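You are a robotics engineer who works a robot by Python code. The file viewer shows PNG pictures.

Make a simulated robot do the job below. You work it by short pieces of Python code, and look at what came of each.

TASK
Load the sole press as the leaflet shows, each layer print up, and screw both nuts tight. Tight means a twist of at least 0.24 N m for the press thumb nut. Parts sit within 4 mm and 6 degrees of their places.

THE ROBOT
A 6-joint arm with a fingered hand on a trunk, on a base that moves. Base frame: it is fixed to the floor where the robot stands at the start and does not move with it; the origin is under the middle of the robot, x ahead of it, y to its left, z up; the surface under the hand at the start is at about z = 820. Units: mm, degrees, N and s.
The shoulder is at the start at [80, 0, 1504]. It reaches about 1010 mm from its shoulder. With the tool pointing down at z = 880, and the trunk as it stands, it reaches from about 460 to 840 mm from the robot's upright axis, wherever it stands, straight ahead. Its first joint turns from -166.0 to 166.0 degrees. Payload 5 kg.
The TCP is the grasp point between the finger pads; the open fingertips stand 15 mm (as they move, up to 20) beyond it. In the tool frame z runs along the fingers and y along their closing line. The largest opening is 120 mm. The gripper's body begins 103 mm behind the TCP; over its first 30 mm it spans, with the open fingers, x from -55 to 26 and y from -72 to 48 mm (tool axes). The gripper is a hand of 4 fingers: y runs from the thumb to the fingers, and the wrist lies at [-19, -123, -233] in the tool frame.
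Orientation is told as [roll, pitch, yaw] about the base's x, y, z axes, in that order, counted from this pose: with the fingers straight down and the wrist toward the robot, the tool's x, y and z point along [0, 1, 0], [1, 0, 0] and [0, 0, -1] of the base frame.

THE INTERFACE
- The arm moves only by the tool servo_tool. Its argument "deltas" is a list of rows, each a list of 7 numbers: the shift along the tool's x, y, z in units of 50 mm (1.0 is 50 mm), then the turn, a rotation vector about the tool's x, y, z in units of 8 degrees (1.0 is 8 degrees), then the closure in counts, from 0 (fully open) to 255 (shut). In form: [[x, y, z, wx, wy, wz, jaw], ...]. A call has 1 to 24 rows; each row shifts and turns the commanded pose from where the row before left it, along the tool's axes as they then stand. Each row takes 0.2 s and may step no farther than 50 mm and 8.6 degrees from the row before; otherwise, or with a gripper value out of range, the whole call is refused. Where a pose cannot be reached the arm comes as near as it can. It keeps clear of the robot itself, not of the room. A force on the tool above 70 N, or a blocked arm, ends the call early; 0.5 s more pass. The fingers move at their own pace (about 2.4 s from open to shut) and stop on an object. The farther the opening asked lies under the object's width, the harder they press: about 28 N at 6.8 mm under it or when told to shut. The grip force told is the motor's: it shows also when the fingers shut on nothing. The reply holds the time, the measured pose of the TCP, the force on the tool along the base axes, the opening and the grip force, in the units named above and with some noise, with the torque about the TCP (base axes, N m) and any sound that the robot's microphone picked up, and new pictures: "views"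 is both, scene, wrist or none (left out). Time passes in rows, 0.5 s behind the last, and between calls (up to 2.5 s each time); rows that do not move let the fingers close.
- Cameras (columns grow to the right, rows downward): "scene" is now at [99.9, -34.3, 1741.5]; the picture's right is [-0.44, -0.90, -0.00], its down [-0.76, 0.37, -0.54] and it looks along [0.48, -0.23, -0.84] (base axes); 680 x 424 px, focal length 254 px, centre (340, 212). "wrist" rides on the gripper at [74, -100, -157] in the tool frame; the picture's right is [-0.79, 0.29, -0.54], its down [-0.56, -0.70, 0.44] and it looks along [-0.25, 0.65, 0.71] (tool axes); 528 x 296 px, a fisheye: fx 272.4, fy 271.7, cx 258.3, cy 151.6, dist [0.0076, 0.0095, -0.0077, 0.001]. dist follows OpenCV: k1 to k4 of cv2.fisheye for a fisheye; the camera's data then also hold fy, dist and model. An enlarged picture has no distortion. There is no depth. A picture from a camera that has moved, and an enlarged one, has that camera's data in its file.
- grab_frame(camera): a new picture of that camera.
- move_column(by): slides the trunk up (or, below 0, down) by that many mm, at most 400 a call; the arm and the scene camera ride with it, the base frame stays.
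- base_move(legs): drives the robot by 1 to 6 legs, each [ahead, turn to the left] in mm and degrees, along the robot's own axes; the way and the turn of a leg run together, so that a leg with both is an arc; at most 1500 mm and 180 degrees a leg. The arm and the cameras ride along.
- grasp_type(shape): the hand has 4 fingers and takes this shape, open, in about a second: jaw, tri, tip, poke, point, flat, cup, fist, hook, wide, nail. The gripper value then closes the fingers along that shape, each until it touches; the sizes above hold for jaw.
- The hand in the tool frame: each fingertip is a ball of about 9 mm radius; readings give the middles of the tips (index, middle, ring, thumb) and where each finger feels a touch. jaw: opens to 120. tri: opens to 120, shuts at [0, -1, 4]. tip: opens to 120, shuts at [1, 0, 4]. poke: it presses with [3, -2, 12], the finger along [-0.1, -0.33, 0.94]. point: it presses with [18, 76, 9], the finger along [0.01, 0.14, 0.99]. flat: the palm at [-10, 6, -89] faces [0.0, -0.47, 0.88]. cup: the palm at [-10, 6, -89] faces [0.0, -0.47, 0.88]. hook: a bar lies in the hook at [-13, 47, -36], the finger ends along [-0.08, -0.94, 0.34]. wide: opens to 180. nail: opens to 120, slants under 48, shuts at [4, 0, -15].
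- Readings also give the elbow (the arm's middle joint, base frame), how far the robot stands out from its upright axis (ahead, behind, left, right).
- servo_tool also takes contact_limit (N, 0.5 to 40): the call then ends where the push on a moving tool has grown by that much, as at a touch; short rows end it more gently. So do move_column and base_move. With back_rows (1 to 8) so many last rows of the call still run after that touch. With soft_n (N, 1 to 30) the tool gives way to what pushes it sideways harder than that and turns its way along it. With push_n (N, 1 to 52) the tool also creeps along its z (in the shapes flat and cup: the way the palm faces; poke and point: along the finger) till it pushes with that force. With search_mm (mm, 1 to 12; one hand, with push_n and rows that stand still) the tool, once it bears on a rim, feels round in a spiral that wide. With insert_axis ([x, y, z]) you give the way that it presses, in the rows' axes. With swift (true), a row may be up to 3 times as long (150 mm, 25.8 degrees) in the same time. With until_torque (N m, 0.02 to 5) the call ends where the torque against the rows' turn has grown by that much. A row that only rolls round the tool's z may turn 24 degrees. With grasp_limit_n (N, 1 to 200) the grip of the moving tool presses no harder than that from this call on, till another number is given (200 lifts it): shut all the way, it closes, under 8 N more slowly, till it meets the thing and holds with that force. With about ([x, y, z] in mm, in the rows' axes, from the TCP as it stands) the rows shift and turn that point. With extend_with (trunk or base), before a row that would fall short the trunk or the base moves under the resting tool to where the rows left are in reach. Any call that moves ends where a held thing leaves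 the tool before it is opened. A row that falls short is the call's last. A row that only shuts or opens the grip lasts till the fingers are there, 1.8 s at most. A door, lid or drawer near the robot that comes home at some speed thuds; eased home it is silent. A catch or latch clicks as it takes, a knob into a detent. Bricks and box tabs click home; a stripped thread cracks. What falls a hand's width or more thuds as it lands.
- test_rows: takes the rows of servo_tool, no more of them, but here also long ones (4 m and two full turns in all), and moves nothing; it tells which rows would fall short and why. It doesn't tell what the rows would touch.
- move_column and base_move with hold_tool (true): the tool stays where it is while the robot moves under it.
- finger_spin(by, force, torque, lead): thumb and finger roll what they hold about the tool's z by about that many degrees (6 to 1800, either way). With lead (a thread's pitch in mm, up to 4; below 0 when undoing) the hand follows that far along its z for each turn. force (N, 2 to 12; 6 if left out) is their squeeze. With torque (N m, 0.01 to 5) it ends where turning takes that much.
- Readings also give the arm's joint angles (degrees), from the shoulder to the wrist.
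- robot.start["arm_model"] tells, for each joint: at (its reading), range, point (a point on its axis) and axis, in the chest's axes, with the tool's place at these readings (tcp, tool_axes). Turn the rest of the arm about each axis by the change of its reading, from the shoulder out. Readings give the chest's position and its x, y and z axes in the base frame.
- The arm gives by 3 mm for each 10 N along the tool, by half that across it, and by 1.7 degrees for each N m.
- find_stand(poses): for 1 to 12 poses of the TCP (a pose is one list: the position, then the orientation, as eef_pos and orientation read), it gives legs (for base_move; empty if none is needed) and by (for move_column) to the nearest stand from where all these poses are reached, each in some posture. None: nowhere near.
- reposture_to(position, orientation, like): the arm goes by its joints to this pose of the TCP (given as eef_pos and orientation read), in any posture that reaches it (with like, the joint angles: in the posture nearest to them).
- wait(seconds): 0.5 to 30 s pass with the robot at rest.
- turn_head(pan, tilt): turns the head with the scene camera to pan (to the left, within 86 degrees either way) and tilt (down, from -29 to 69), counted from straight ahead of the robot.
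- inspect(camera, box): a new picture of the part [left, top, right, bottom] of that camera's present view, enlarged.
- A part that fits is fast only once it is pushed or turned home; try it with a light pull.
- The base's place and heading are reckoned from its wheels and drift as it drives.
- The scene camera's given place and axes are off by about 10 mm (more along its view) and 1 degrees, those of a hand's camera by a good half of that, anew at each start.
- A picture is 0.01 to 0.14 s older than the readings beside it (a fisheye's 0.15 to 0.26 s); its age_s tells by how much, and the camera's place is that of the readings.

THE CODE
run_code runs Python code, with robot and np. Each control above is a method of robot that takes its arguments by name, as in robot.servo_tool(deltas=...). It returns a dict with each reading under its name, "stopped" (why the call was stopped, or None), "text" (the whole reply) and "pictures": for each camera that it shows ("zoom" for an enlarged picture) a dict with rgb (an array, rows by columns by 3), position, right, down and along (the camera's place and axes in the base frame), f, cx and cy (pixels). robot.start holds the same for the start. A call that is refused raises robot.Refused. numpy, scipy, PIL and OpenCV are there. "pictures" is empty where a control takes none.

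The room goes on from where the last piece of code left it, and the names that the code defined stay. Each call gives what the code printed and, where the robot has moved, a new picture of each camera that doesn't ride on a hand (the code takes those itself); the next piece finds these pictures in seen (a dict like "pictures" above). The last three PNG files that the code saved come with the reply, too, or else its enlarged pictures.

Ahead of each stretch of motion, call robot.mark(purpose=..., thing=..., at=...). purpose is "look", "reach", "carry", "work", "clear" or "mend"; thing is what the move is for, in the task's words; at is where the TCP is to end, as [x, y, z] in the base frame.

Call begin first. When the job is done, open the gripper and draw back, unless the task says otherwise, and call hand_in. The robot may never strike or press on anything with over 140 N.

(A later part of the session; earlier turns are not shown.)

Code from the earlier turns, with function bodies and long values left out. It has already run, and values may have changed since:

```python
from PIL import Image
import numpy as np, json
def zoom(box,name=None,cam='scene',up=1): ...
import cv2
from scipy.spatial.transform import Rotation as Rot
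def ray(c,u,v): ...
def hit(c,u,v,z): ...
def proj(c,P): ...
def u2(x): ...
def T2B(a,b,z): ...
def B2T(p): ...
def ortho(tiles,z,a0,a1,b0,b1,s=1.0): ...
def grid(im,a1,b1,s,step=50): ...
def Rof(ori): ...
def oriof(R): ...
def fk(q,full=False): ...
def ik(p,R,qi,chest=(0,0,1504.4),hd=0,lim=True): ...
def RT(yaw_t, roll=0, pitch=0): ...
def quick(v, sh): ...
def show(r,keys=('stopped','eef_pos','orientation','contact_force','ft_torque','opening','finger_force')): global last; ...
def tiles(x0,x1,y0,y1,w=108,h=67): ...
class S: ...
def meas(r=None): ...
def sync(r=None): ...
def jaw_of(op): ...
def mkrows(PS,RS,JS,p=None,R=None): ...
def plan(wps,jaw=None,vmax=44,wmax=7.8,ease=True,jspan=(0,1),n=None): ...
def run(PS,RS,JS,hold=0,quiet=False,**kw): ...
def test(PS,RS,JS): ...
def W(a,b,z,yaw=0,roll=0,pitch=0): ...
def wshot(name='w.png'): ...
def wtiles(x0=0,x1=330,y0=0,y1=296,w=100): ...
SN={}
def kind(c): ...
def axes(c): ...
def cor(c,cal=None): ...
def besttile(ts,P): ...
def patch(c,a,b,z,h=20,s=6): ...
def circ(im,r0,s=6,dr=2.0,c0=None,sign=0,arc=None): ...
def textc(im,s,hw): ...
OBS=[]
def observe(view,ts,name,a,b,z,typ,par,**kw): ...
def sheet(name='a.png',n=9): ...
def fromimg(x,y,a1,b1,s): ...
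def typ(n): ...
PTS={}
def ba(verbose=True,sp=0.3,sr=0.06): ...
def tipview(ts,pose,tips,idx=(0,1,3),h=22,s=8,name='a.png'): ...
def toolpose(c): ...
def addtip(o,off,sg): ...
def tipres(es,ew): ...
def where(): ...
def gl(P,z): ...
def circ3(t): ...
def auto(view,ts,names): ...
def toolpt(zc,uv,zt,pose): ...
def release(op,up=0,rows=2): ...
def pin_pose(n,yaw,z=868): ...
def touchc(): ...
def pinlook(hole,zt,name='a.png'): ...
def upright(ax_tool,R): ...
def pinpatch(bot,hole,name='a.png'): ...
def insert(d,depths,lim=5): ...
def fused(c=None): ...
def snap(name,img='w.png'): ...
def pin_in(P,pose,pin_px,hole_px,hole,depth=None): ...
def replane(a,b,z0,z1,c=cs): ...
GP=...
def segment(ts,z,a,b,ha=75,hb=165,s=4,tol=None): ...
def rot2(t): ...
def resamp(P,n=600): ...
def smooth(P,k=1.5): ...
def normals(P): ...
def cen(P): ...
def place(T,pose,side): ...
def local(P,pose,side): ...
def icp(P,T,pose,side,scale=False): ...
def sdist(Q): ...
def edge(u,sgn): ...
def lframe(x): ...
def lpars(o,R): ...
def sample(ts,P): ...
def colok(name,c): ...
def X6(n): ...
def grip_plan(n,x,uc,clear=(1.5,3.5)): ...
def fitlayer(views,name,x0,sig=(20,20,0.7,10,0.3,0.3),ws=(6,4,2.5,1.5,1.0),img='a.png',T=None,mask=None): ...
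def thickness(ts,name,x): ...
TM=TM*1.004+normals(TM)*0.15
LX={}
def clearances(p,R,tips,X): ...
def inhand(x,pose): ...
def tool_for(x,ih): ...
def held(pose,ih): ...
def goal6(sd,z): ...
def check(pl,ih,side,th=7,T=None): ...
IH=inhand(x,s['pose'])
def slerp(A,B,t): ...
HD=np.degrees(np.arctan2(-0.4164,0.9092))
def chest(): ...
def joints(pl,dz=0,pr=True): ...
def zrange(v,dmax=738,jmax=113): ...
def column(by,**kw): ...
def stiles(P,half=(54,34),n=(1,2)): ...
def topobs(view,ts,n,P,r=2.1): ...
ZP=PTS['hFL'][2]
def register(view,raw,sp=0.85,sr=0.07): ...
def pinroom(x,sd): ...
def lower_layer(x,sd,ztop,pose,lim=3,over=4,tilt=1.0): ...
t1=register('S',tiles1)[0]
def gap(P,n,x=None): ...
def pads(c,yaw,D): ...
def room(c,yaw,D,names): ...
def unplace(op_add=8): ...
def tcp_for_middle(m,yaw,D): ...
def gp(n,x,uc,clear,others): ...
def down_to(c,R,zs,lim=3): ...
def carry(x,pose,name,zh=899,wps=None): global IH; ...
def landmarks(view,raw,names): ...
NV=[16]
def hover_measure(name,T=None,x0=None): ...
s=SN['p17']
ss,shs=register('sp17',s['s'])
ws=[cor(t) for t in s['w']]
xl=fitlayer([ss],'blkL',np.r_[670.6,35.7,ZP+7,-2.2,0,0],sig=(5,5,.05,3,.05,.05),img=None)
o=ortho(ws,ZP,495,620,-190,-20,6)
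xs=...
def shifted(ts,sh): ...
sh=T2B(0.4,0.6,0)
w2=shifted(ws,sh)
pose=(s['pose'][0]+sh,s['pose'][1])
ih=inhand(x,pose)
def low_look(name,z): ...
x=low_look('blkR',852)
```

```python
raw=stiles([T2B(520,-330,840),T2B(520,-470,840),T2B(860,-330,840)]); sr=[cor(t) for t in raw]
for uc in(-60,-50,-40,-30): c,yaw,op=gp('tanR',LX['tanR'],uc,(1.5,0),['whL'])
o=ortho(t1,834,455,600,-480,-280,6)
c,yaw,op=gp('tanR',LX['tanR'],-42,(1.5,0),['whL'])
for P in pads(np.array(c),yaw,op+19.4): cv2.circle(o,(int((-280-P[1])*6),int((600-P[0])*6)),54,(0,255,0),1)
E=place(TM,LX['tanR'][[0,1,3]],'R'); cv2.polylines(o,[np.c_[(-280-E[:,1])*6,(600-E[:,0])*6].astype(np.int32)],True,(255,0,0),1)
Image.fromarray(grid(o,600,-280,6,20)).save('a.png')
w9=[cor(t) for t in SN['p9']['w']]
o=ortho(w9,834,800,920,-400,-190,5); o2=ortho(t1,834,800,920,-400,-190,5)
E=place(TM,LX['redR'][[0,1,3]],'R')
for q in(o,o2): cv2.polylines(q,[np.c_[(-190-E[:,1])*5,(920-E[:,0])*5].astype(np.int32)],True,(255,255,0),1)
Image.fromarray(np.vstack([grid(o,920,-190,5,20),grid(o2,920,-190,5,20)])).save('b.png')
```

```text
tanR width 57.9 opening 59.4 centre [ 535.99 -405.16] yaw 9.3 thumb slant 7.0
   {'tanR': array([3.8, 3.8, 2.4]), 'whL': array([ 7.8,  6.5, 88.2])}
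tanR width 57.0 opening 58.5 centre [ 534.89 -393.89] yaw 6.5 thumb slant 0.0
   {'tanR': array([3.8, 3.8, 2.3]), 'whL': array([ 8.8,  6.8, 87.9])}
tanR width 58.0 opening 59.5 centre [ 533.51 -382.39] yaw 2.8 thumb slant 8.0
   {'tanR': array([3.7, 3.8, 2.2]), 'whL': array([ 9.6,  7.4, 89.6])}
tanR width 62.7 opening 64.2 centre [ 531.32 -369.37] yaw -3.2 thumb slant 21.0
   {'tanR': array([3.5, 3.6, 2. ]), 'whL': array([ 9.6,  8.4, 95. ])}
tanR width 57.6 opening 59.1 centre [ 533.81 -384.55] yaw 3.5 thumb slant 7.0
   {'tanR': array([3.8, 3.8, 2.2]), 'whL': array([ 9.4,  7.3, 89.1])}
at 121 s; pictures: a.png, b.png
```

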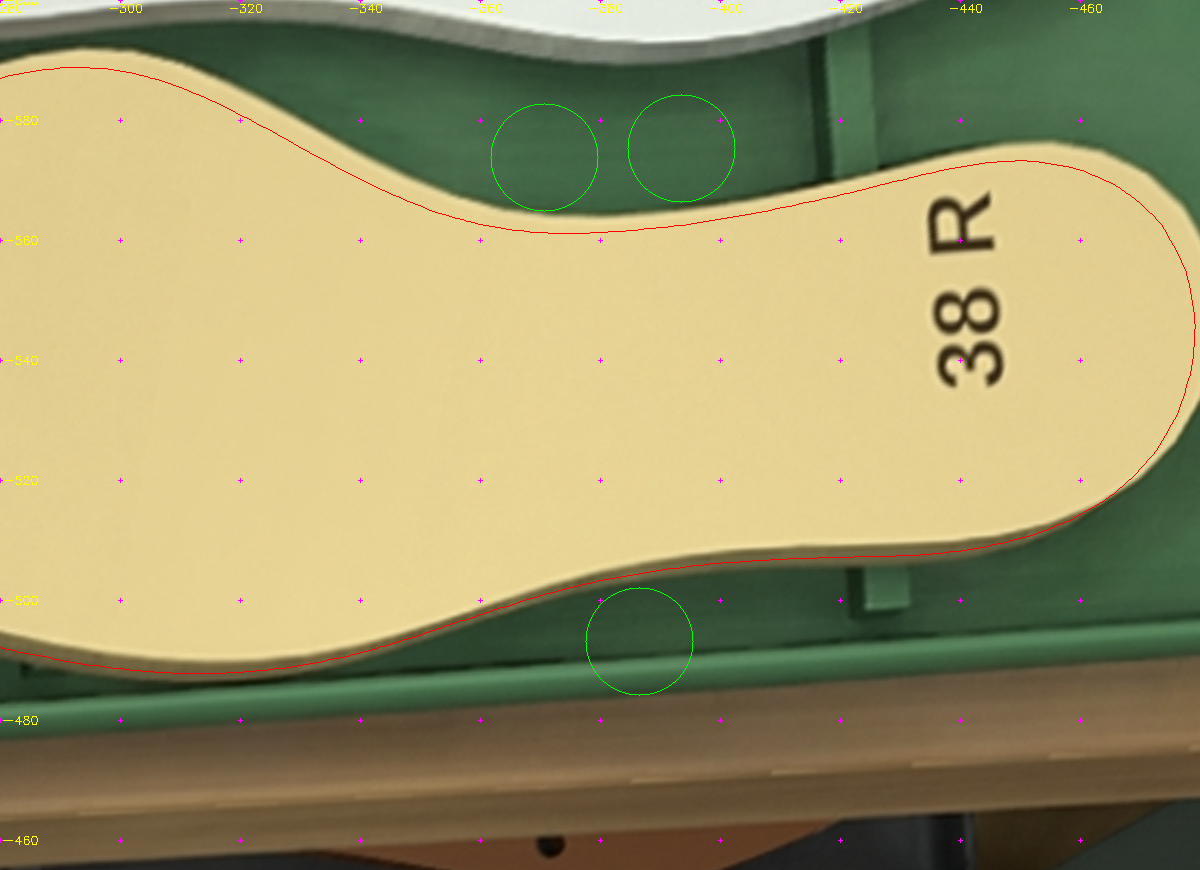

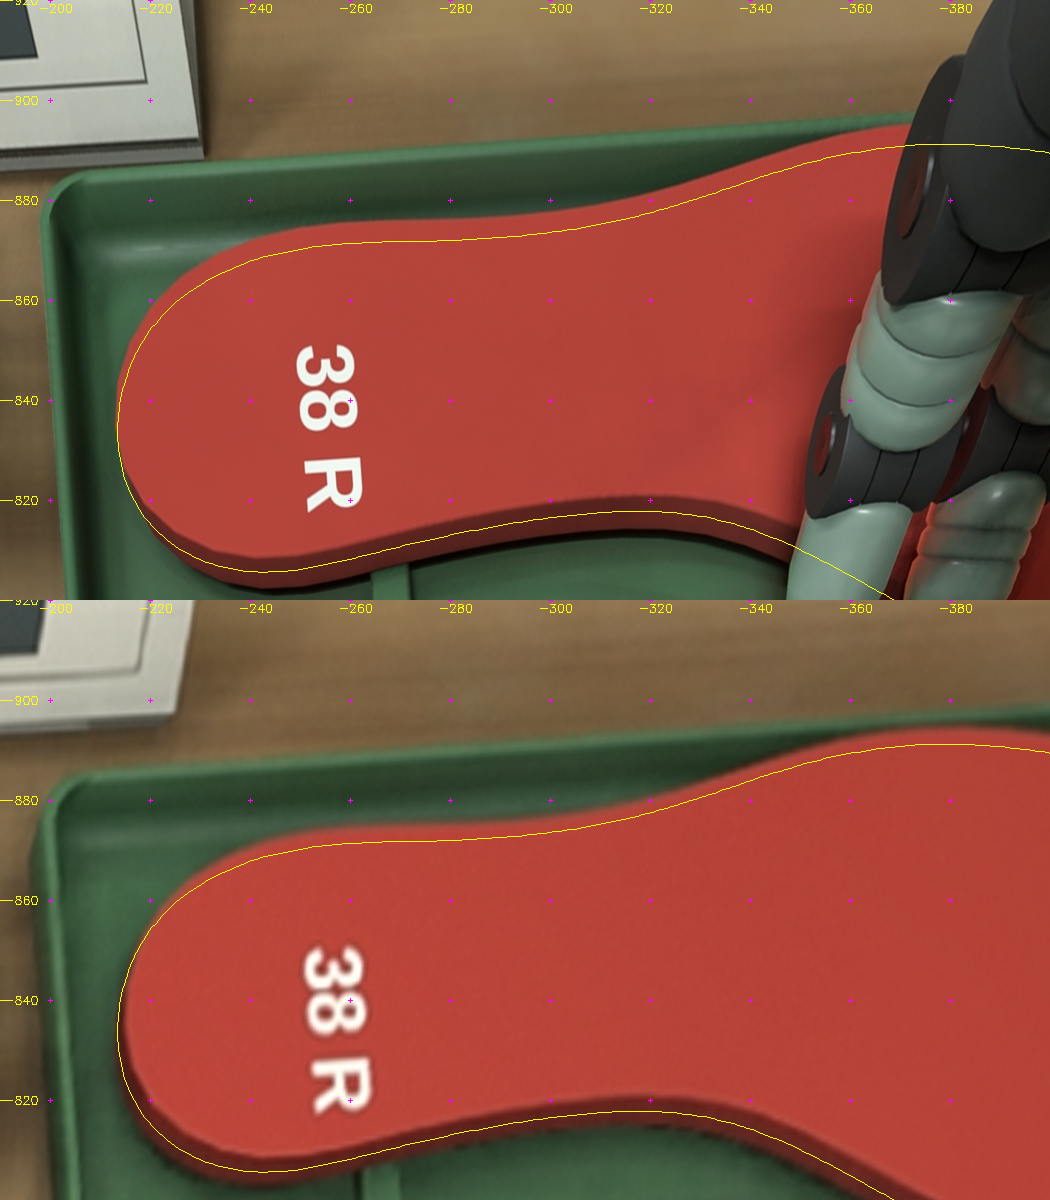

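```python
robot.mark(purpose='clear',thing='right black layer',at=list(S.p+[0,0,48]))
r=unplace(9)
c,yaw,op=gp('tanR',LX['tanR'],-45,(1.5,-1.0),['whL'])
robot.mark(purpose='reach',thing='right tan layer',at=list(T2B(*c,841)))
R=RT(yaw,0,0); P=B2T(S.p)
pl=plan([(S.p+[0,0,24],S.R),(T2B(P[0]-3,P[1],908),slerp(S.R,R,.03)),(T2B(598,-98,918),slerp(S.R,R,.15)),(T2B(555,-195,915),slerp(S.R,R,.52)),(T2B(c[0]+2,-345,888),slerp(S.R,R,.95)),(T2B(*c,866),R)],jaw=jaw_of(op),jspan=(0.5,0.55)); t=test(*pl); print(len(pl[0]),t); _=joints(pl)
def hover_pick(n,img='a.png'):
    NV[0]+=1; s=snap('p%d'%NV[0]); ws=[cor(t) for t in s['w']]
    x=fitlayer([ws],n,LX[n],sig=(4,4,1.0,1,.1,.1),img=img); print('  seen minus map',x-LX[n])
    S.p=s['pose'][0].copy(); return x,s
if 'every row' in t:
    r=run(*pl,hold=2); print(r['fingertips'])
    x,s=hover_pick('tanR')
    ss=[cor(t) for t in stiles([T2B(590,-20,850),T2B(760,-20,850)])]
    xb=fitlayer([ss],'blkR',goal6('R',ZP+7),sig=(5,5,.1,3,.1,.1),img='b.png'); print(pinroom(xb,'R'))
```

```text
{'stopped': None, 'eef_pos': [528.9, -355.4, 858.5], 'orientation': [-5.4, -1.1, 68.2], 'contact_force': [-0.1, 1.2, 0.7], 'ft_torque': [0.02, 0.0, 0.03], 'opening': 61.4, 'finger_force': 0.2} T [632.6 -76.5 858.5]
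tanR width 57.2 opening 57.7 centre [ 534.74 -387.93] yaw 4.7 thumb slant 3.0
   {'tanR': array([3.8, 3.8, 1.3]), 'whL': array([ 9.2,  7.1, 87.5])}
15 every row is in reach
fingertips at the last pose, as now bent (base frame): [[341.0, -593.0, 860.0], [332.0, -613.0, 860.0], [280.0, -616.0, 934.0], [262.0, -572.0, 862.0]]
j6 [-108 -111 -111 -109 -108 -106 -104 -101  -98  -95  -92  -88  -84  -81  -79] elbow min 73.0 err 0.0
{'stopped': None, 'eef_pos': [300.5, -588.9, 866.7], 'orientation': [0.1, 0.1, -22.6], 'contact_force': [-1.4, -0.2, 0.2], 'ft_torque': [0.01, 0.0, 0.04], 'opening': 56.0, 'finger_force': 0.0} T [ 535.1 -388.3  866.7]
[[11.7, 36.6, 4.8], [-11.2, 36.1, 5.2], [-33.2, -6.6, -64.9], [0.6, -38.9, 4.0]]
p18 pose T [ 535.63 -387.61  866.3 ] ori [0.1  0.18 4.39] minus command [0.89 0.32 0.3 ] eef-cam [-1.06 -1.35  0.79]
tanR fit [ 537.64 -344.55  838.51   97.76   -0.02    0.05] +- [0.11 0.12 0.2  0.09 0.09 0.1 ] n [197] med 0.01
  seen minus map [ 1.05 -0.69 -1.51  0.32  0.03  0.03]
blkR fit [670.85 -82.32 847.33   4.46  -0.03  -0.06] +- [0.1  0.05 0.1  0.05 0.09 0.06] n [287] med 0.19
[2.4  1.43 1.49 2.01 0.92 2.97]
at 126 s; pictures: scene, w.png, a.png, b.png
```

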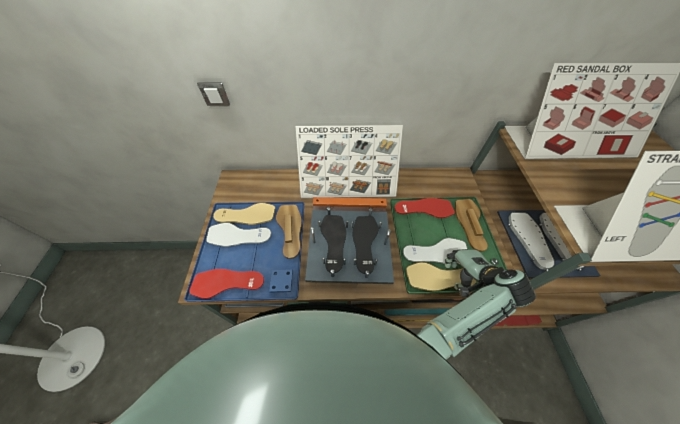

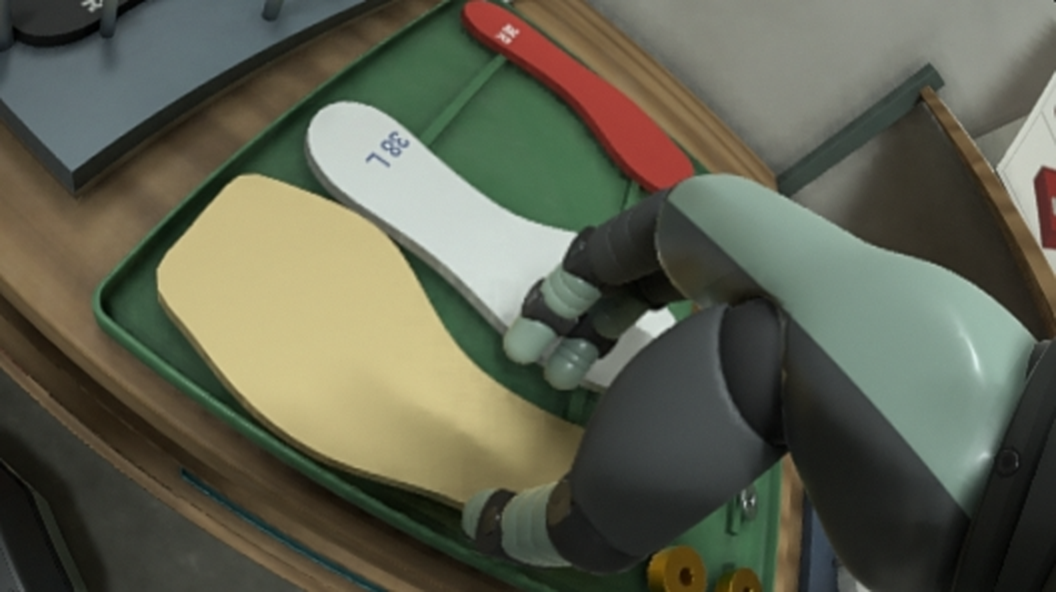

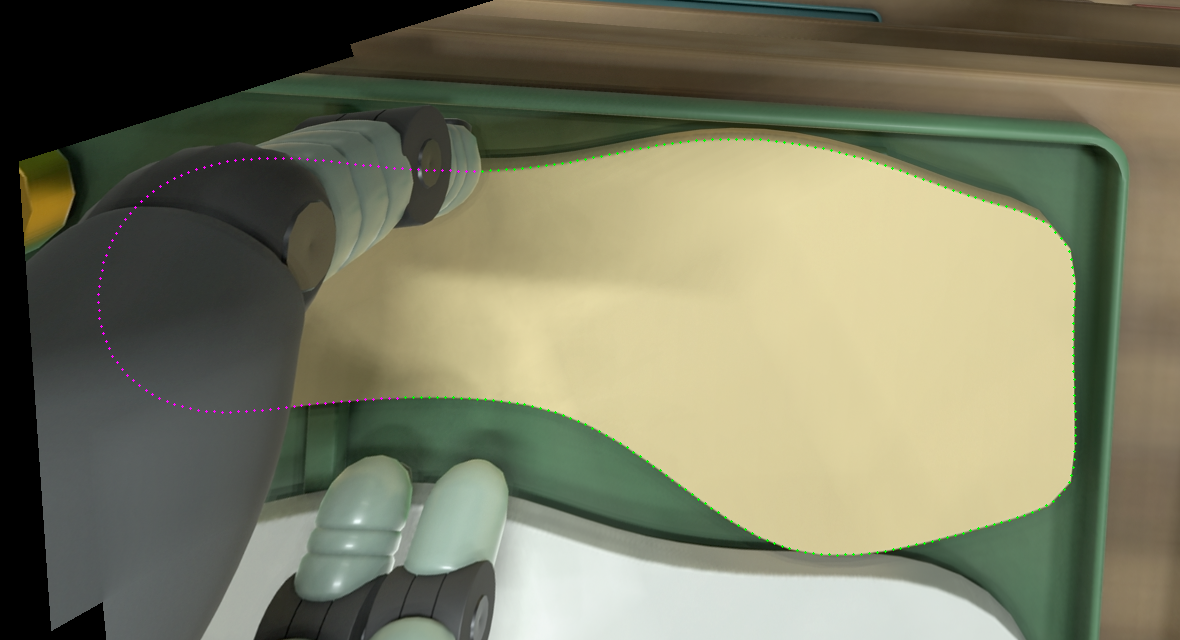

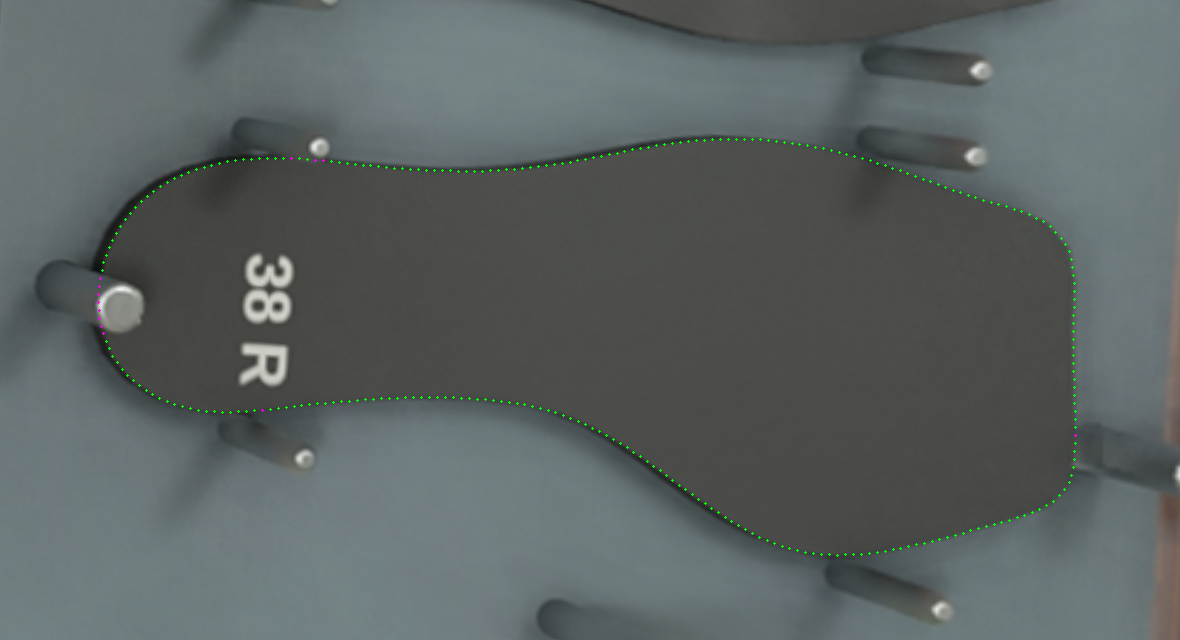

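```python
x[:2]+=[-0.6,0.4]
c,yaw,op=gp('tanR',x,-45,(1.5,-1.0),['whL']); c=c+[0.8,0]; R=RT(yaw,0,0)
r=down_to(c,R,(860,855,851,848),lim=3)
if not r['stopped']:
    robot.mark(purpose='work',thing='right tan layer (ease it off the rim)',at=list(T2B(c[0]+6,c[1],841)))
    PS=[T2B(c[0]+da,c[1]+da*0.08,z) for da,z in((3,847.3),(6,846.3),(8.5,845.5),(8.5,845.5),(6.5,844.5),(6.3,842.5),(6.3,841))]
    r=run(PS,[R]*len(PS),[S.jaw]*len(PS),contact_limit=5); print(fused()[0][2])
z=zoom([200,150,330,290],'a.png',cam='wrist',up=2)
```

```text
tanR width 57.2 opening 57.7 centre [ 535.43 -388.23] yaw 5.0 thumb slant 3.0
   {'tanR': array([3.8, 3.8, 1.3]), 'whL': array([ 8.6,  6.3, 86.8])}
{'stopped': None, 'eef_pos': [300.8, -588.3, 849.0], 'orientation': [0.3, 0.1, -22.0], 'contact_force': [-0.3, -0.2, 2.0], 'ft_torque': [0.02, 0.05, 0.0], 'opening': 56.0, 'finger_force': 0.0} T [ 535.1 -387.6  849. ]
  > touch: [-, -, -, [2.3, -36.1, 9.9]]
  off command by [-0.74  1.06  1.  ]
z 848.3188759377006
{'stopped': "stopped in row 5: the force on the tool changed by as much as was asked; the commanded pose now lies on the row's line, as far along as the tool got", 'eef_pos': [305.8, -591.2, 847.9], 'orientation': [0.1, 0.6, -22.0], 'contact_force': [-3.2, 0.4, 3.2], 'ft_torque': [0.02, 0.14, 0.01], 'opening': 56.5, 'finger_force': 0.1} T [ 540.9 -387.9  847.9]
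  > touch: [-, -, -, [-0.8, -31.2, 6.9]]
847.8104675577945
at 129 s; pictures: scene, a.png
```

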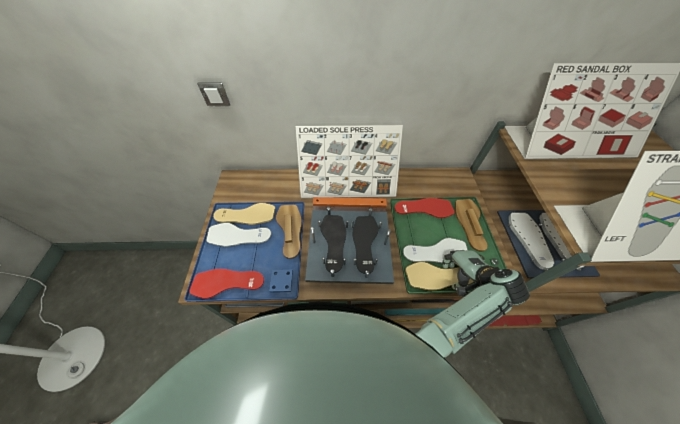

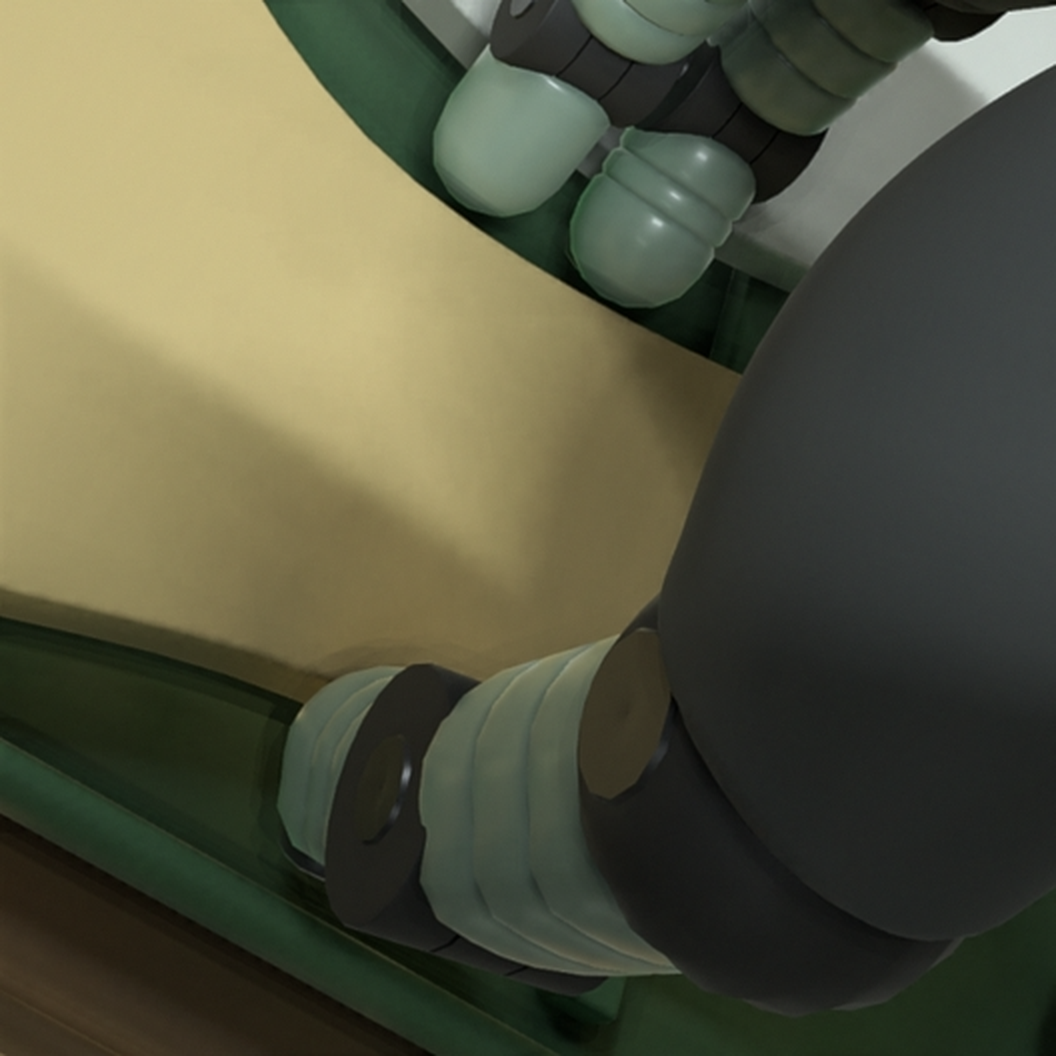

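```python
s=snap('tmp'); ws=[cor(t) for t in s['w']]; print(last['fingertips'])
x2=fitlayer([ws],'tanR',x+[3,0,0,1,0,0],sig=(4,4,1.0,2,.3,.3))
xw=fitlayer([ws],'whL',LX['whL'],sig=(4,4,1.0,2,.1,.1),img=None); print(xw-LX['whL'])
p,R=s['pose']; clearances(p,R,last['fingertips'],dict(tanR=x2,whL=xw))
o=ortho(ws,835,470,600,-440,-300,7); Image.fromarray(grid(o,600,-300,7,10)).save('b.png')
```

```text
tmp pose T [ 540.8  -388.09  847.81] ori [0.09 0.64 4.94] minus command [-0.07 -0.16 -0.09] eef-cam [0.13 0.32 0.18]
[[11.7, 36.6, 4.8], [-11.2, 36.1, 5.2], [-33.2, -6.6, -64.9], [0.0, -37.7, 3.2]]
tanR fit [ 539.9  -342.74  839.42   99.49   -0.18    0.03] +- [0.16 0.2  0.28 0.18 0.18 0.23] n [193] med 0.01
whL fit [ 635.67 -364.68  838.13  -89.29    0.14   -0.01] +- [0.35 0.19 0.35 0.13 0.08 0.09] n [165] med 0.08
[-0.53 -0.98  0.12  0.1   0.11 -0.02]
index [ 576.2  -373.28  842.62] {'tanR': 1.6, 'whL': 6.2}
middle [ 577.67 -396.14  842.19] {'tanR': 0.1, 'whL': 4.2}
thumb [ 503.21 -391.34  845.03] {'tanR': -2.1, 'whL': 78.4}
at 129 s; pictures: w.png, a.png, b.png
```

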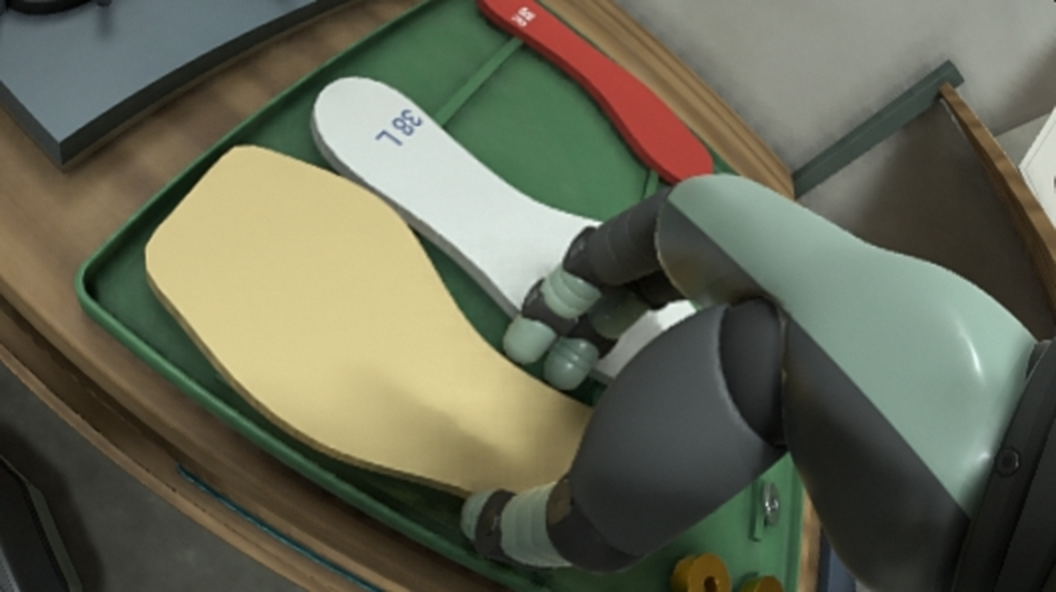

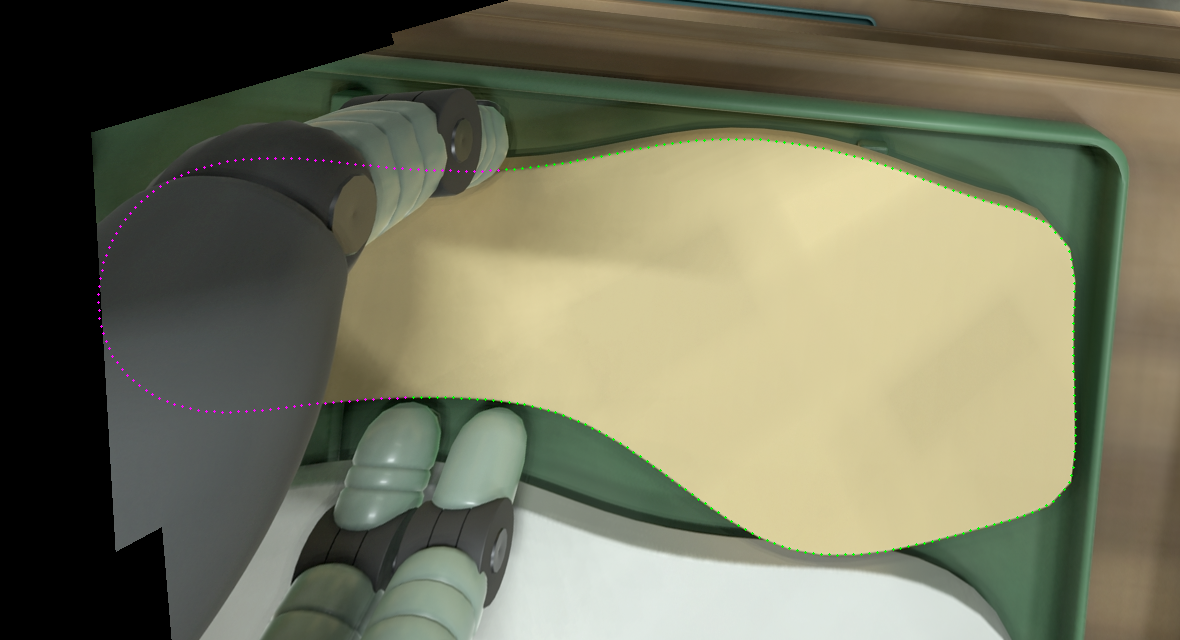

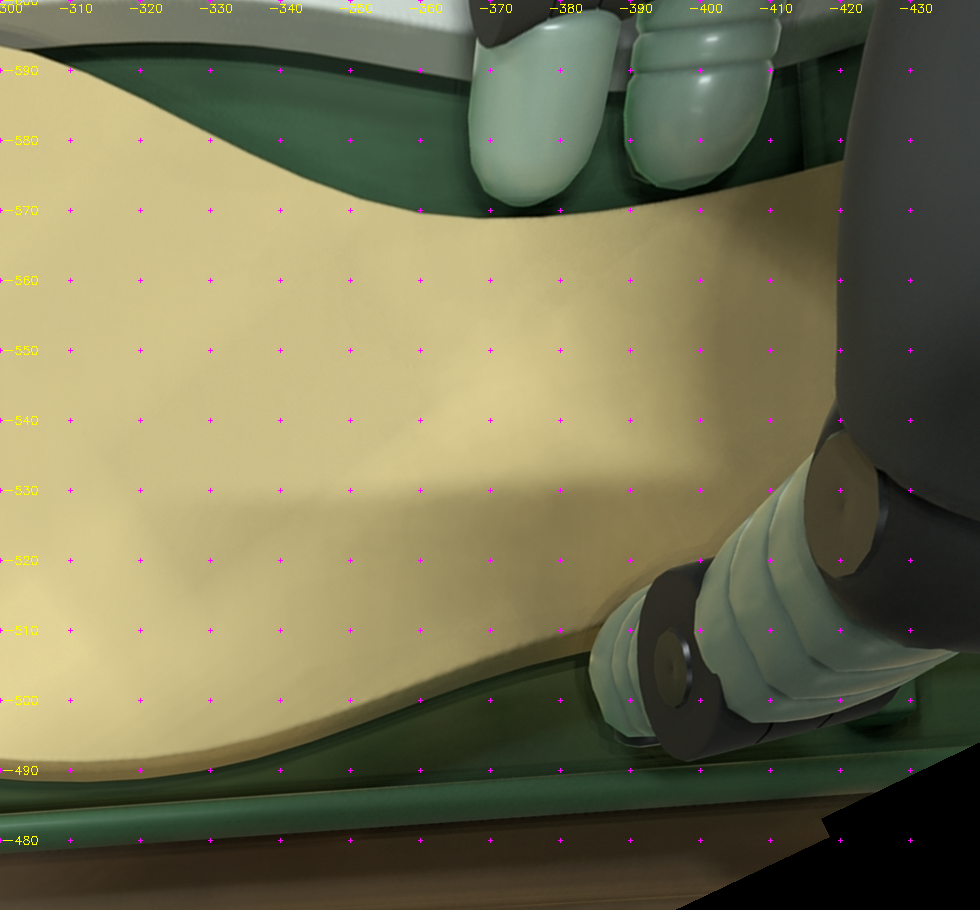

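```python
robot.mark(purpose='reach',thing='right tan layer',at=list(T2B(539.5,-388,841)))
LX['tanR']=x2; LX['whL']=LX['whL']
R=RT(6,0,-0.5); c=B2T(S.p)[:2]+[-1.4,0]
r=down_to(c,R,(847.5,845.5,843.5,842,840.7),lim=4)
```

```text
{'stopped': "stopped in row 5: the force on the tool changed by as much as was asked; the commanded pose now lies on the row's line, as far along as the tool got", 'eef_pos': [305.8, -591.1, 842.6], 'orientation': [-0.1, -1.0, -21.0], 'contact_force': [-0.6, 0.0, 1.7], 'ft_torque': [-0.02, -0.05, 0.03], 'opening': 56.6, 'finger_force': 0.1} T [ 540.8 -387.8  842.6]
  > touch: [[13.4, 29.6, 4.5], [-11.3, 38.2, 5.4], -, [0.5, -28.8, 3.5]]
z 842.7413546554844
at 130 s; pictures: scene
```

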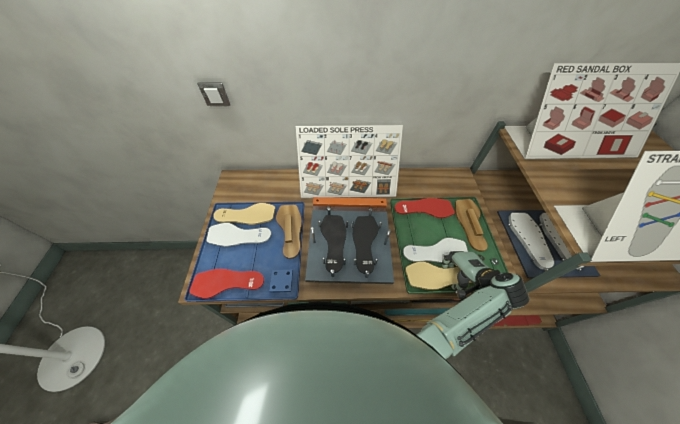

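```python
def grip_lift(n,N=20,dz=45,side=(0,0),stl=None,droop=2):
    r=run([S.p+[0,0,0.2]],[S.R],[255],grasp_limit_n=N); print(r['fingertips'])
    pose0=fused()[:2]
    robot.mark(purpose='carry',thing=NAME[n],at=list(T2B(636,27 if n[-1]=='L' else -77,865)))
    r=run(*plan([(S.p+T2B(side[0]*.3,side[1]*.3,14),S.R),(S.p+T2B(*side,dz),S.R)],vmax=16),hold=2); print(r['fingertips'],r.get('mean force'))
    NV[0]+=1; s=snap('p%d'%NV[0]); ws=[cor(t) for t in s['w']]
    x0=held(s['pose'],inhand(LX[n],pose0)); x0[5]+=droop
    ss=[cor(t) for t in stiles([T2B(x0[0],x0[1]+55,x0[2]),T2B(x0[0],x0[1]-55,x0[2])])]
    return fitlayer([ws,ss],n,x0,sig=(20,20,5,10,3,5),ws=(8,6,4,2.5,1.5,1)),s
NAME=dict(tanR='right tan layer',tanL='left tan layer',redR='right red layer',redL='left red layer',whR='right white layer',whL='left white layer',woodL='left wooden form',woodR='right wooden form')
x,s=grip_lift('tanR')
```

```text
{'stopped': None, 'eef_pos': [305.8, -591.2, 842.3], 'orientation': [0.0, -0.9, -21.1], 'contact_force': [-0.4, -0.7, 2.5], 'ft_torque': [0.03, 0.03, 0.0], 'opening': 52.7, 'finger_force': 19.7} T [ 540.9 -387.9  842.3]
  > touch: [[11.6, 30.2, 5.3], [-10.8, 29.2, 6.1], -, [1.0, -28.5, 3.4]]
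[[10.6, 36.1, 4.4], [-10.6, 37.3, 5.0], [-32.9, -7.8, -72.0], [0.1, -36.2, 3.6]]
{'stopped': None, 'eef_pos': [306.4, -590.9, 884.2], 'orientation': [0.0, -1.0, -21.1], 'contact_force': [0.4, -0.3, -1.7], 'ft_torque': [-0.06, 0.04, 0.01], 'opening': 52.7, 'finger_force': 20.3} T [ 541.3 -387.4  884.2]
  > touch: [[12.2, 29.5, 4.2], [-11.0, 29.9, 5.1], -, [0.2, -28.5, 2.4]]
  off command by [ 0.6  0.2 -3.6]
[[10.6, 36.1, 4.4], [-10.6, 37.3, 5.0], [-33.1, -4.4, -78.3], [0.1, -36.2, 3.6]] [0.26, 0.11, -0.57]
p19 pose T [ 541.87 -387.76  885.29] ori [-0.08 -0.86  5.85] minus command [ 1.04  0.08 -2.51] eef-cam [-1.2   0.74 -2.18]
tanR fit [ 542.81 -341.77  880.38   99.68   -0.31    2.67] +- [0.13 0.07 0.24 0.1  0.15 0.12] n [189, 189] med 0.11
at 133 s; pictures: scene, w.png, a.png
```

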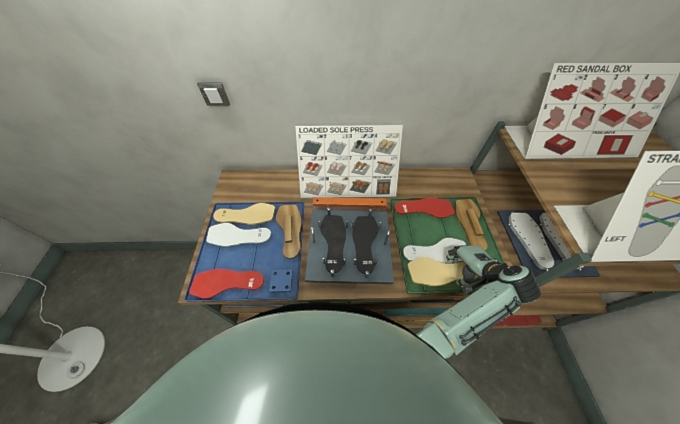

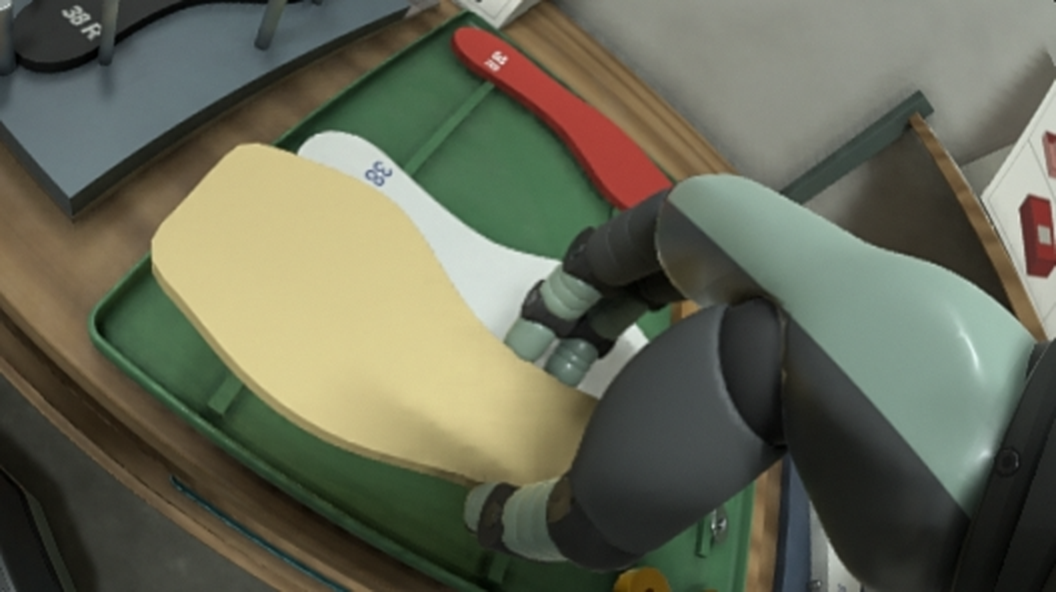

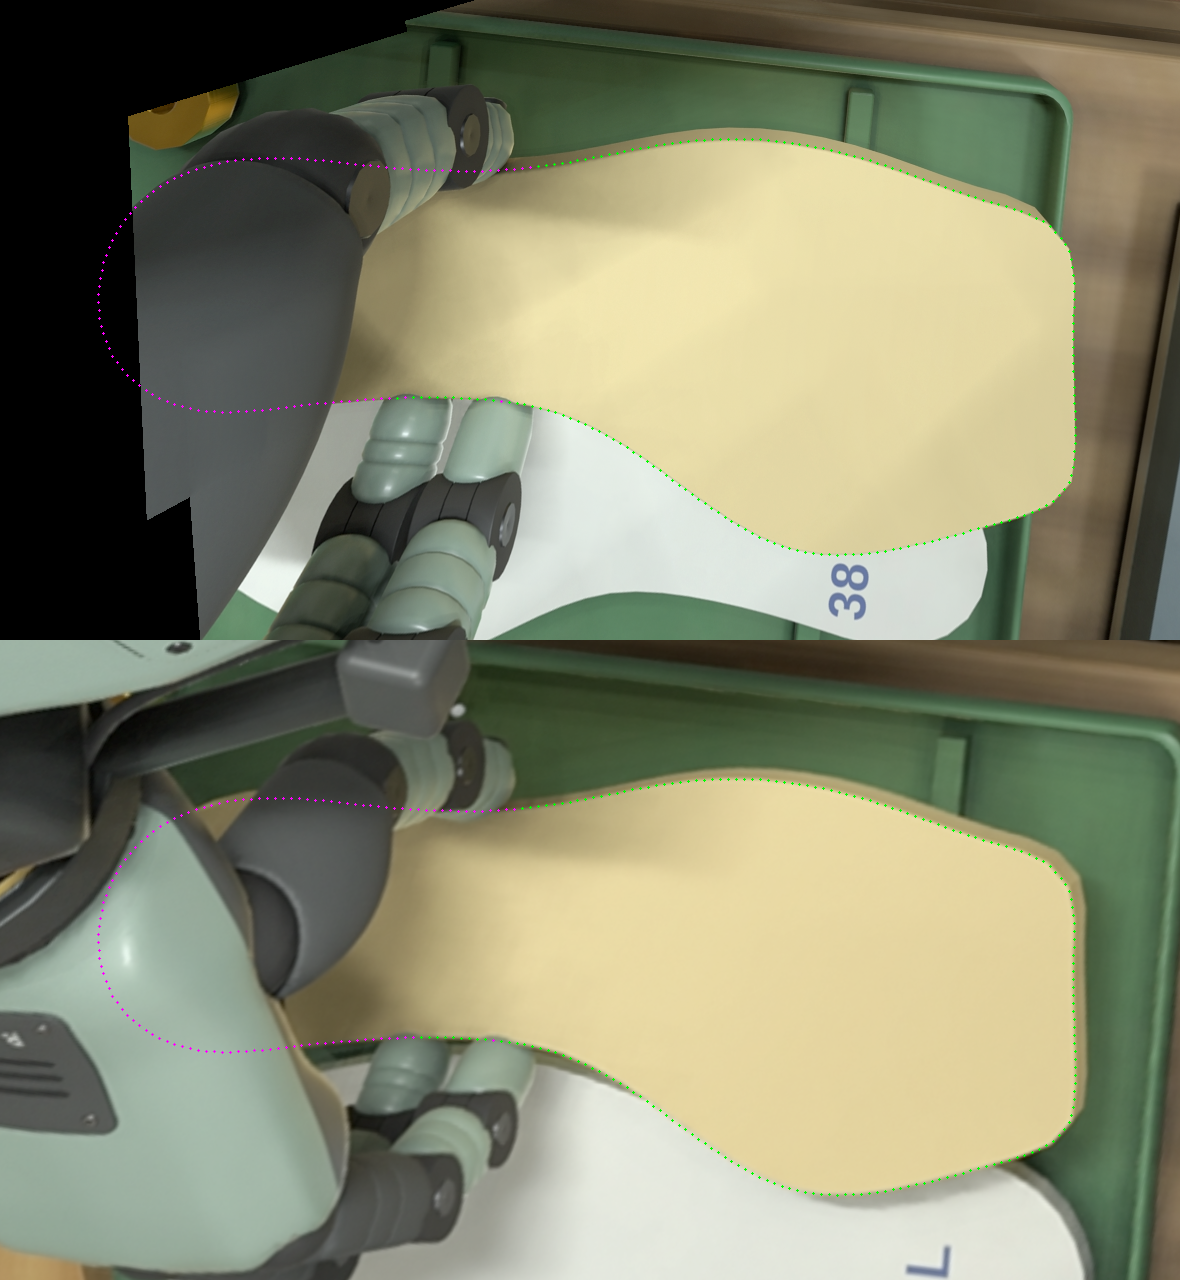

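```python
pl,ok=carry(x,s['pose'],'tanR',zh=900,wps=lambda P,H:[(555,-365,930,.08),(590,-270,970,.35),(620,-160,972,.68),(631,-88,950,.92),(H[0],H[1],920,1)])
if ok:
    r=run(*pl,hold=3); x,pose=hover_measure('tanR')
```

```text
hover [626.07 -77.16 904.84] [  2.56  -0.37 -89.76]
15 every row is in reach
fingertips at the last pose, as now bent (base frame): [[517.0, -390.0, 901.0], [497.0, -381.0, 900.0], [493.0, -332.0, 982.0], [540.0, -321.0, 902.0]]
least room to a post (np.float64(5.0), (660, -160), 3) farthest a 793
j6 [ -83  -83  -82  -80  -79  -79  -80  -82  -86  -91  -96 -100 -104 -104 -102] elbow min 86.0 err 0.0
{'stopped': None, 'eef_pos': [522.6, -353.6, 906.0], 'orientation': [2.3, 0.0, -116.9], 'contact_force': [-0.5, -0.8, -1.4], 'ft_torque': [0.05, 0.04, 0.0], 'opening': 52.2, 'finger_force': 20.0} T [626.2 -77.8 906. ]
  > touch: [[11.5, 30.1, 4.9], [-11.4, 30.0, 5.3], -, [0.5, -29.3, 3.8]]
p20 pose T [626.4  -77.54 906.14] ori [  2.33   0.03 -89.98] minus command [ 0.33 -0.37  1.3 ] eef-cam [-0.45 -0.54 -0.29]
p20 shift [-0.31 -0.19  0.77] turn [ 0.03 -0.01 -0.03] res {'gLbi': 0.6, 'gRbi': 0.2, 'gRhi': 0.8, 'barR': 0.5}
sp20 shift [ 0.13 -0.06 -0.09] turn [-0. -0. -0.] res {'gLhi': 0.1, 'gRhi': 0.5, 'barR': 0.3}
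tanR fit [672.48 -83.65 902.87   4.22   0.74   0.95] +- [0.09 0.07 0.15 0.04 0.13 0.06] n [181, 173] med 0.12
goal [671.93 -82.54   4.1 ] room [0.67 2.52 0.35 3.17 2.54 1.49]
at 136 s; pictures: scene, w.png, b.png, a.png
```

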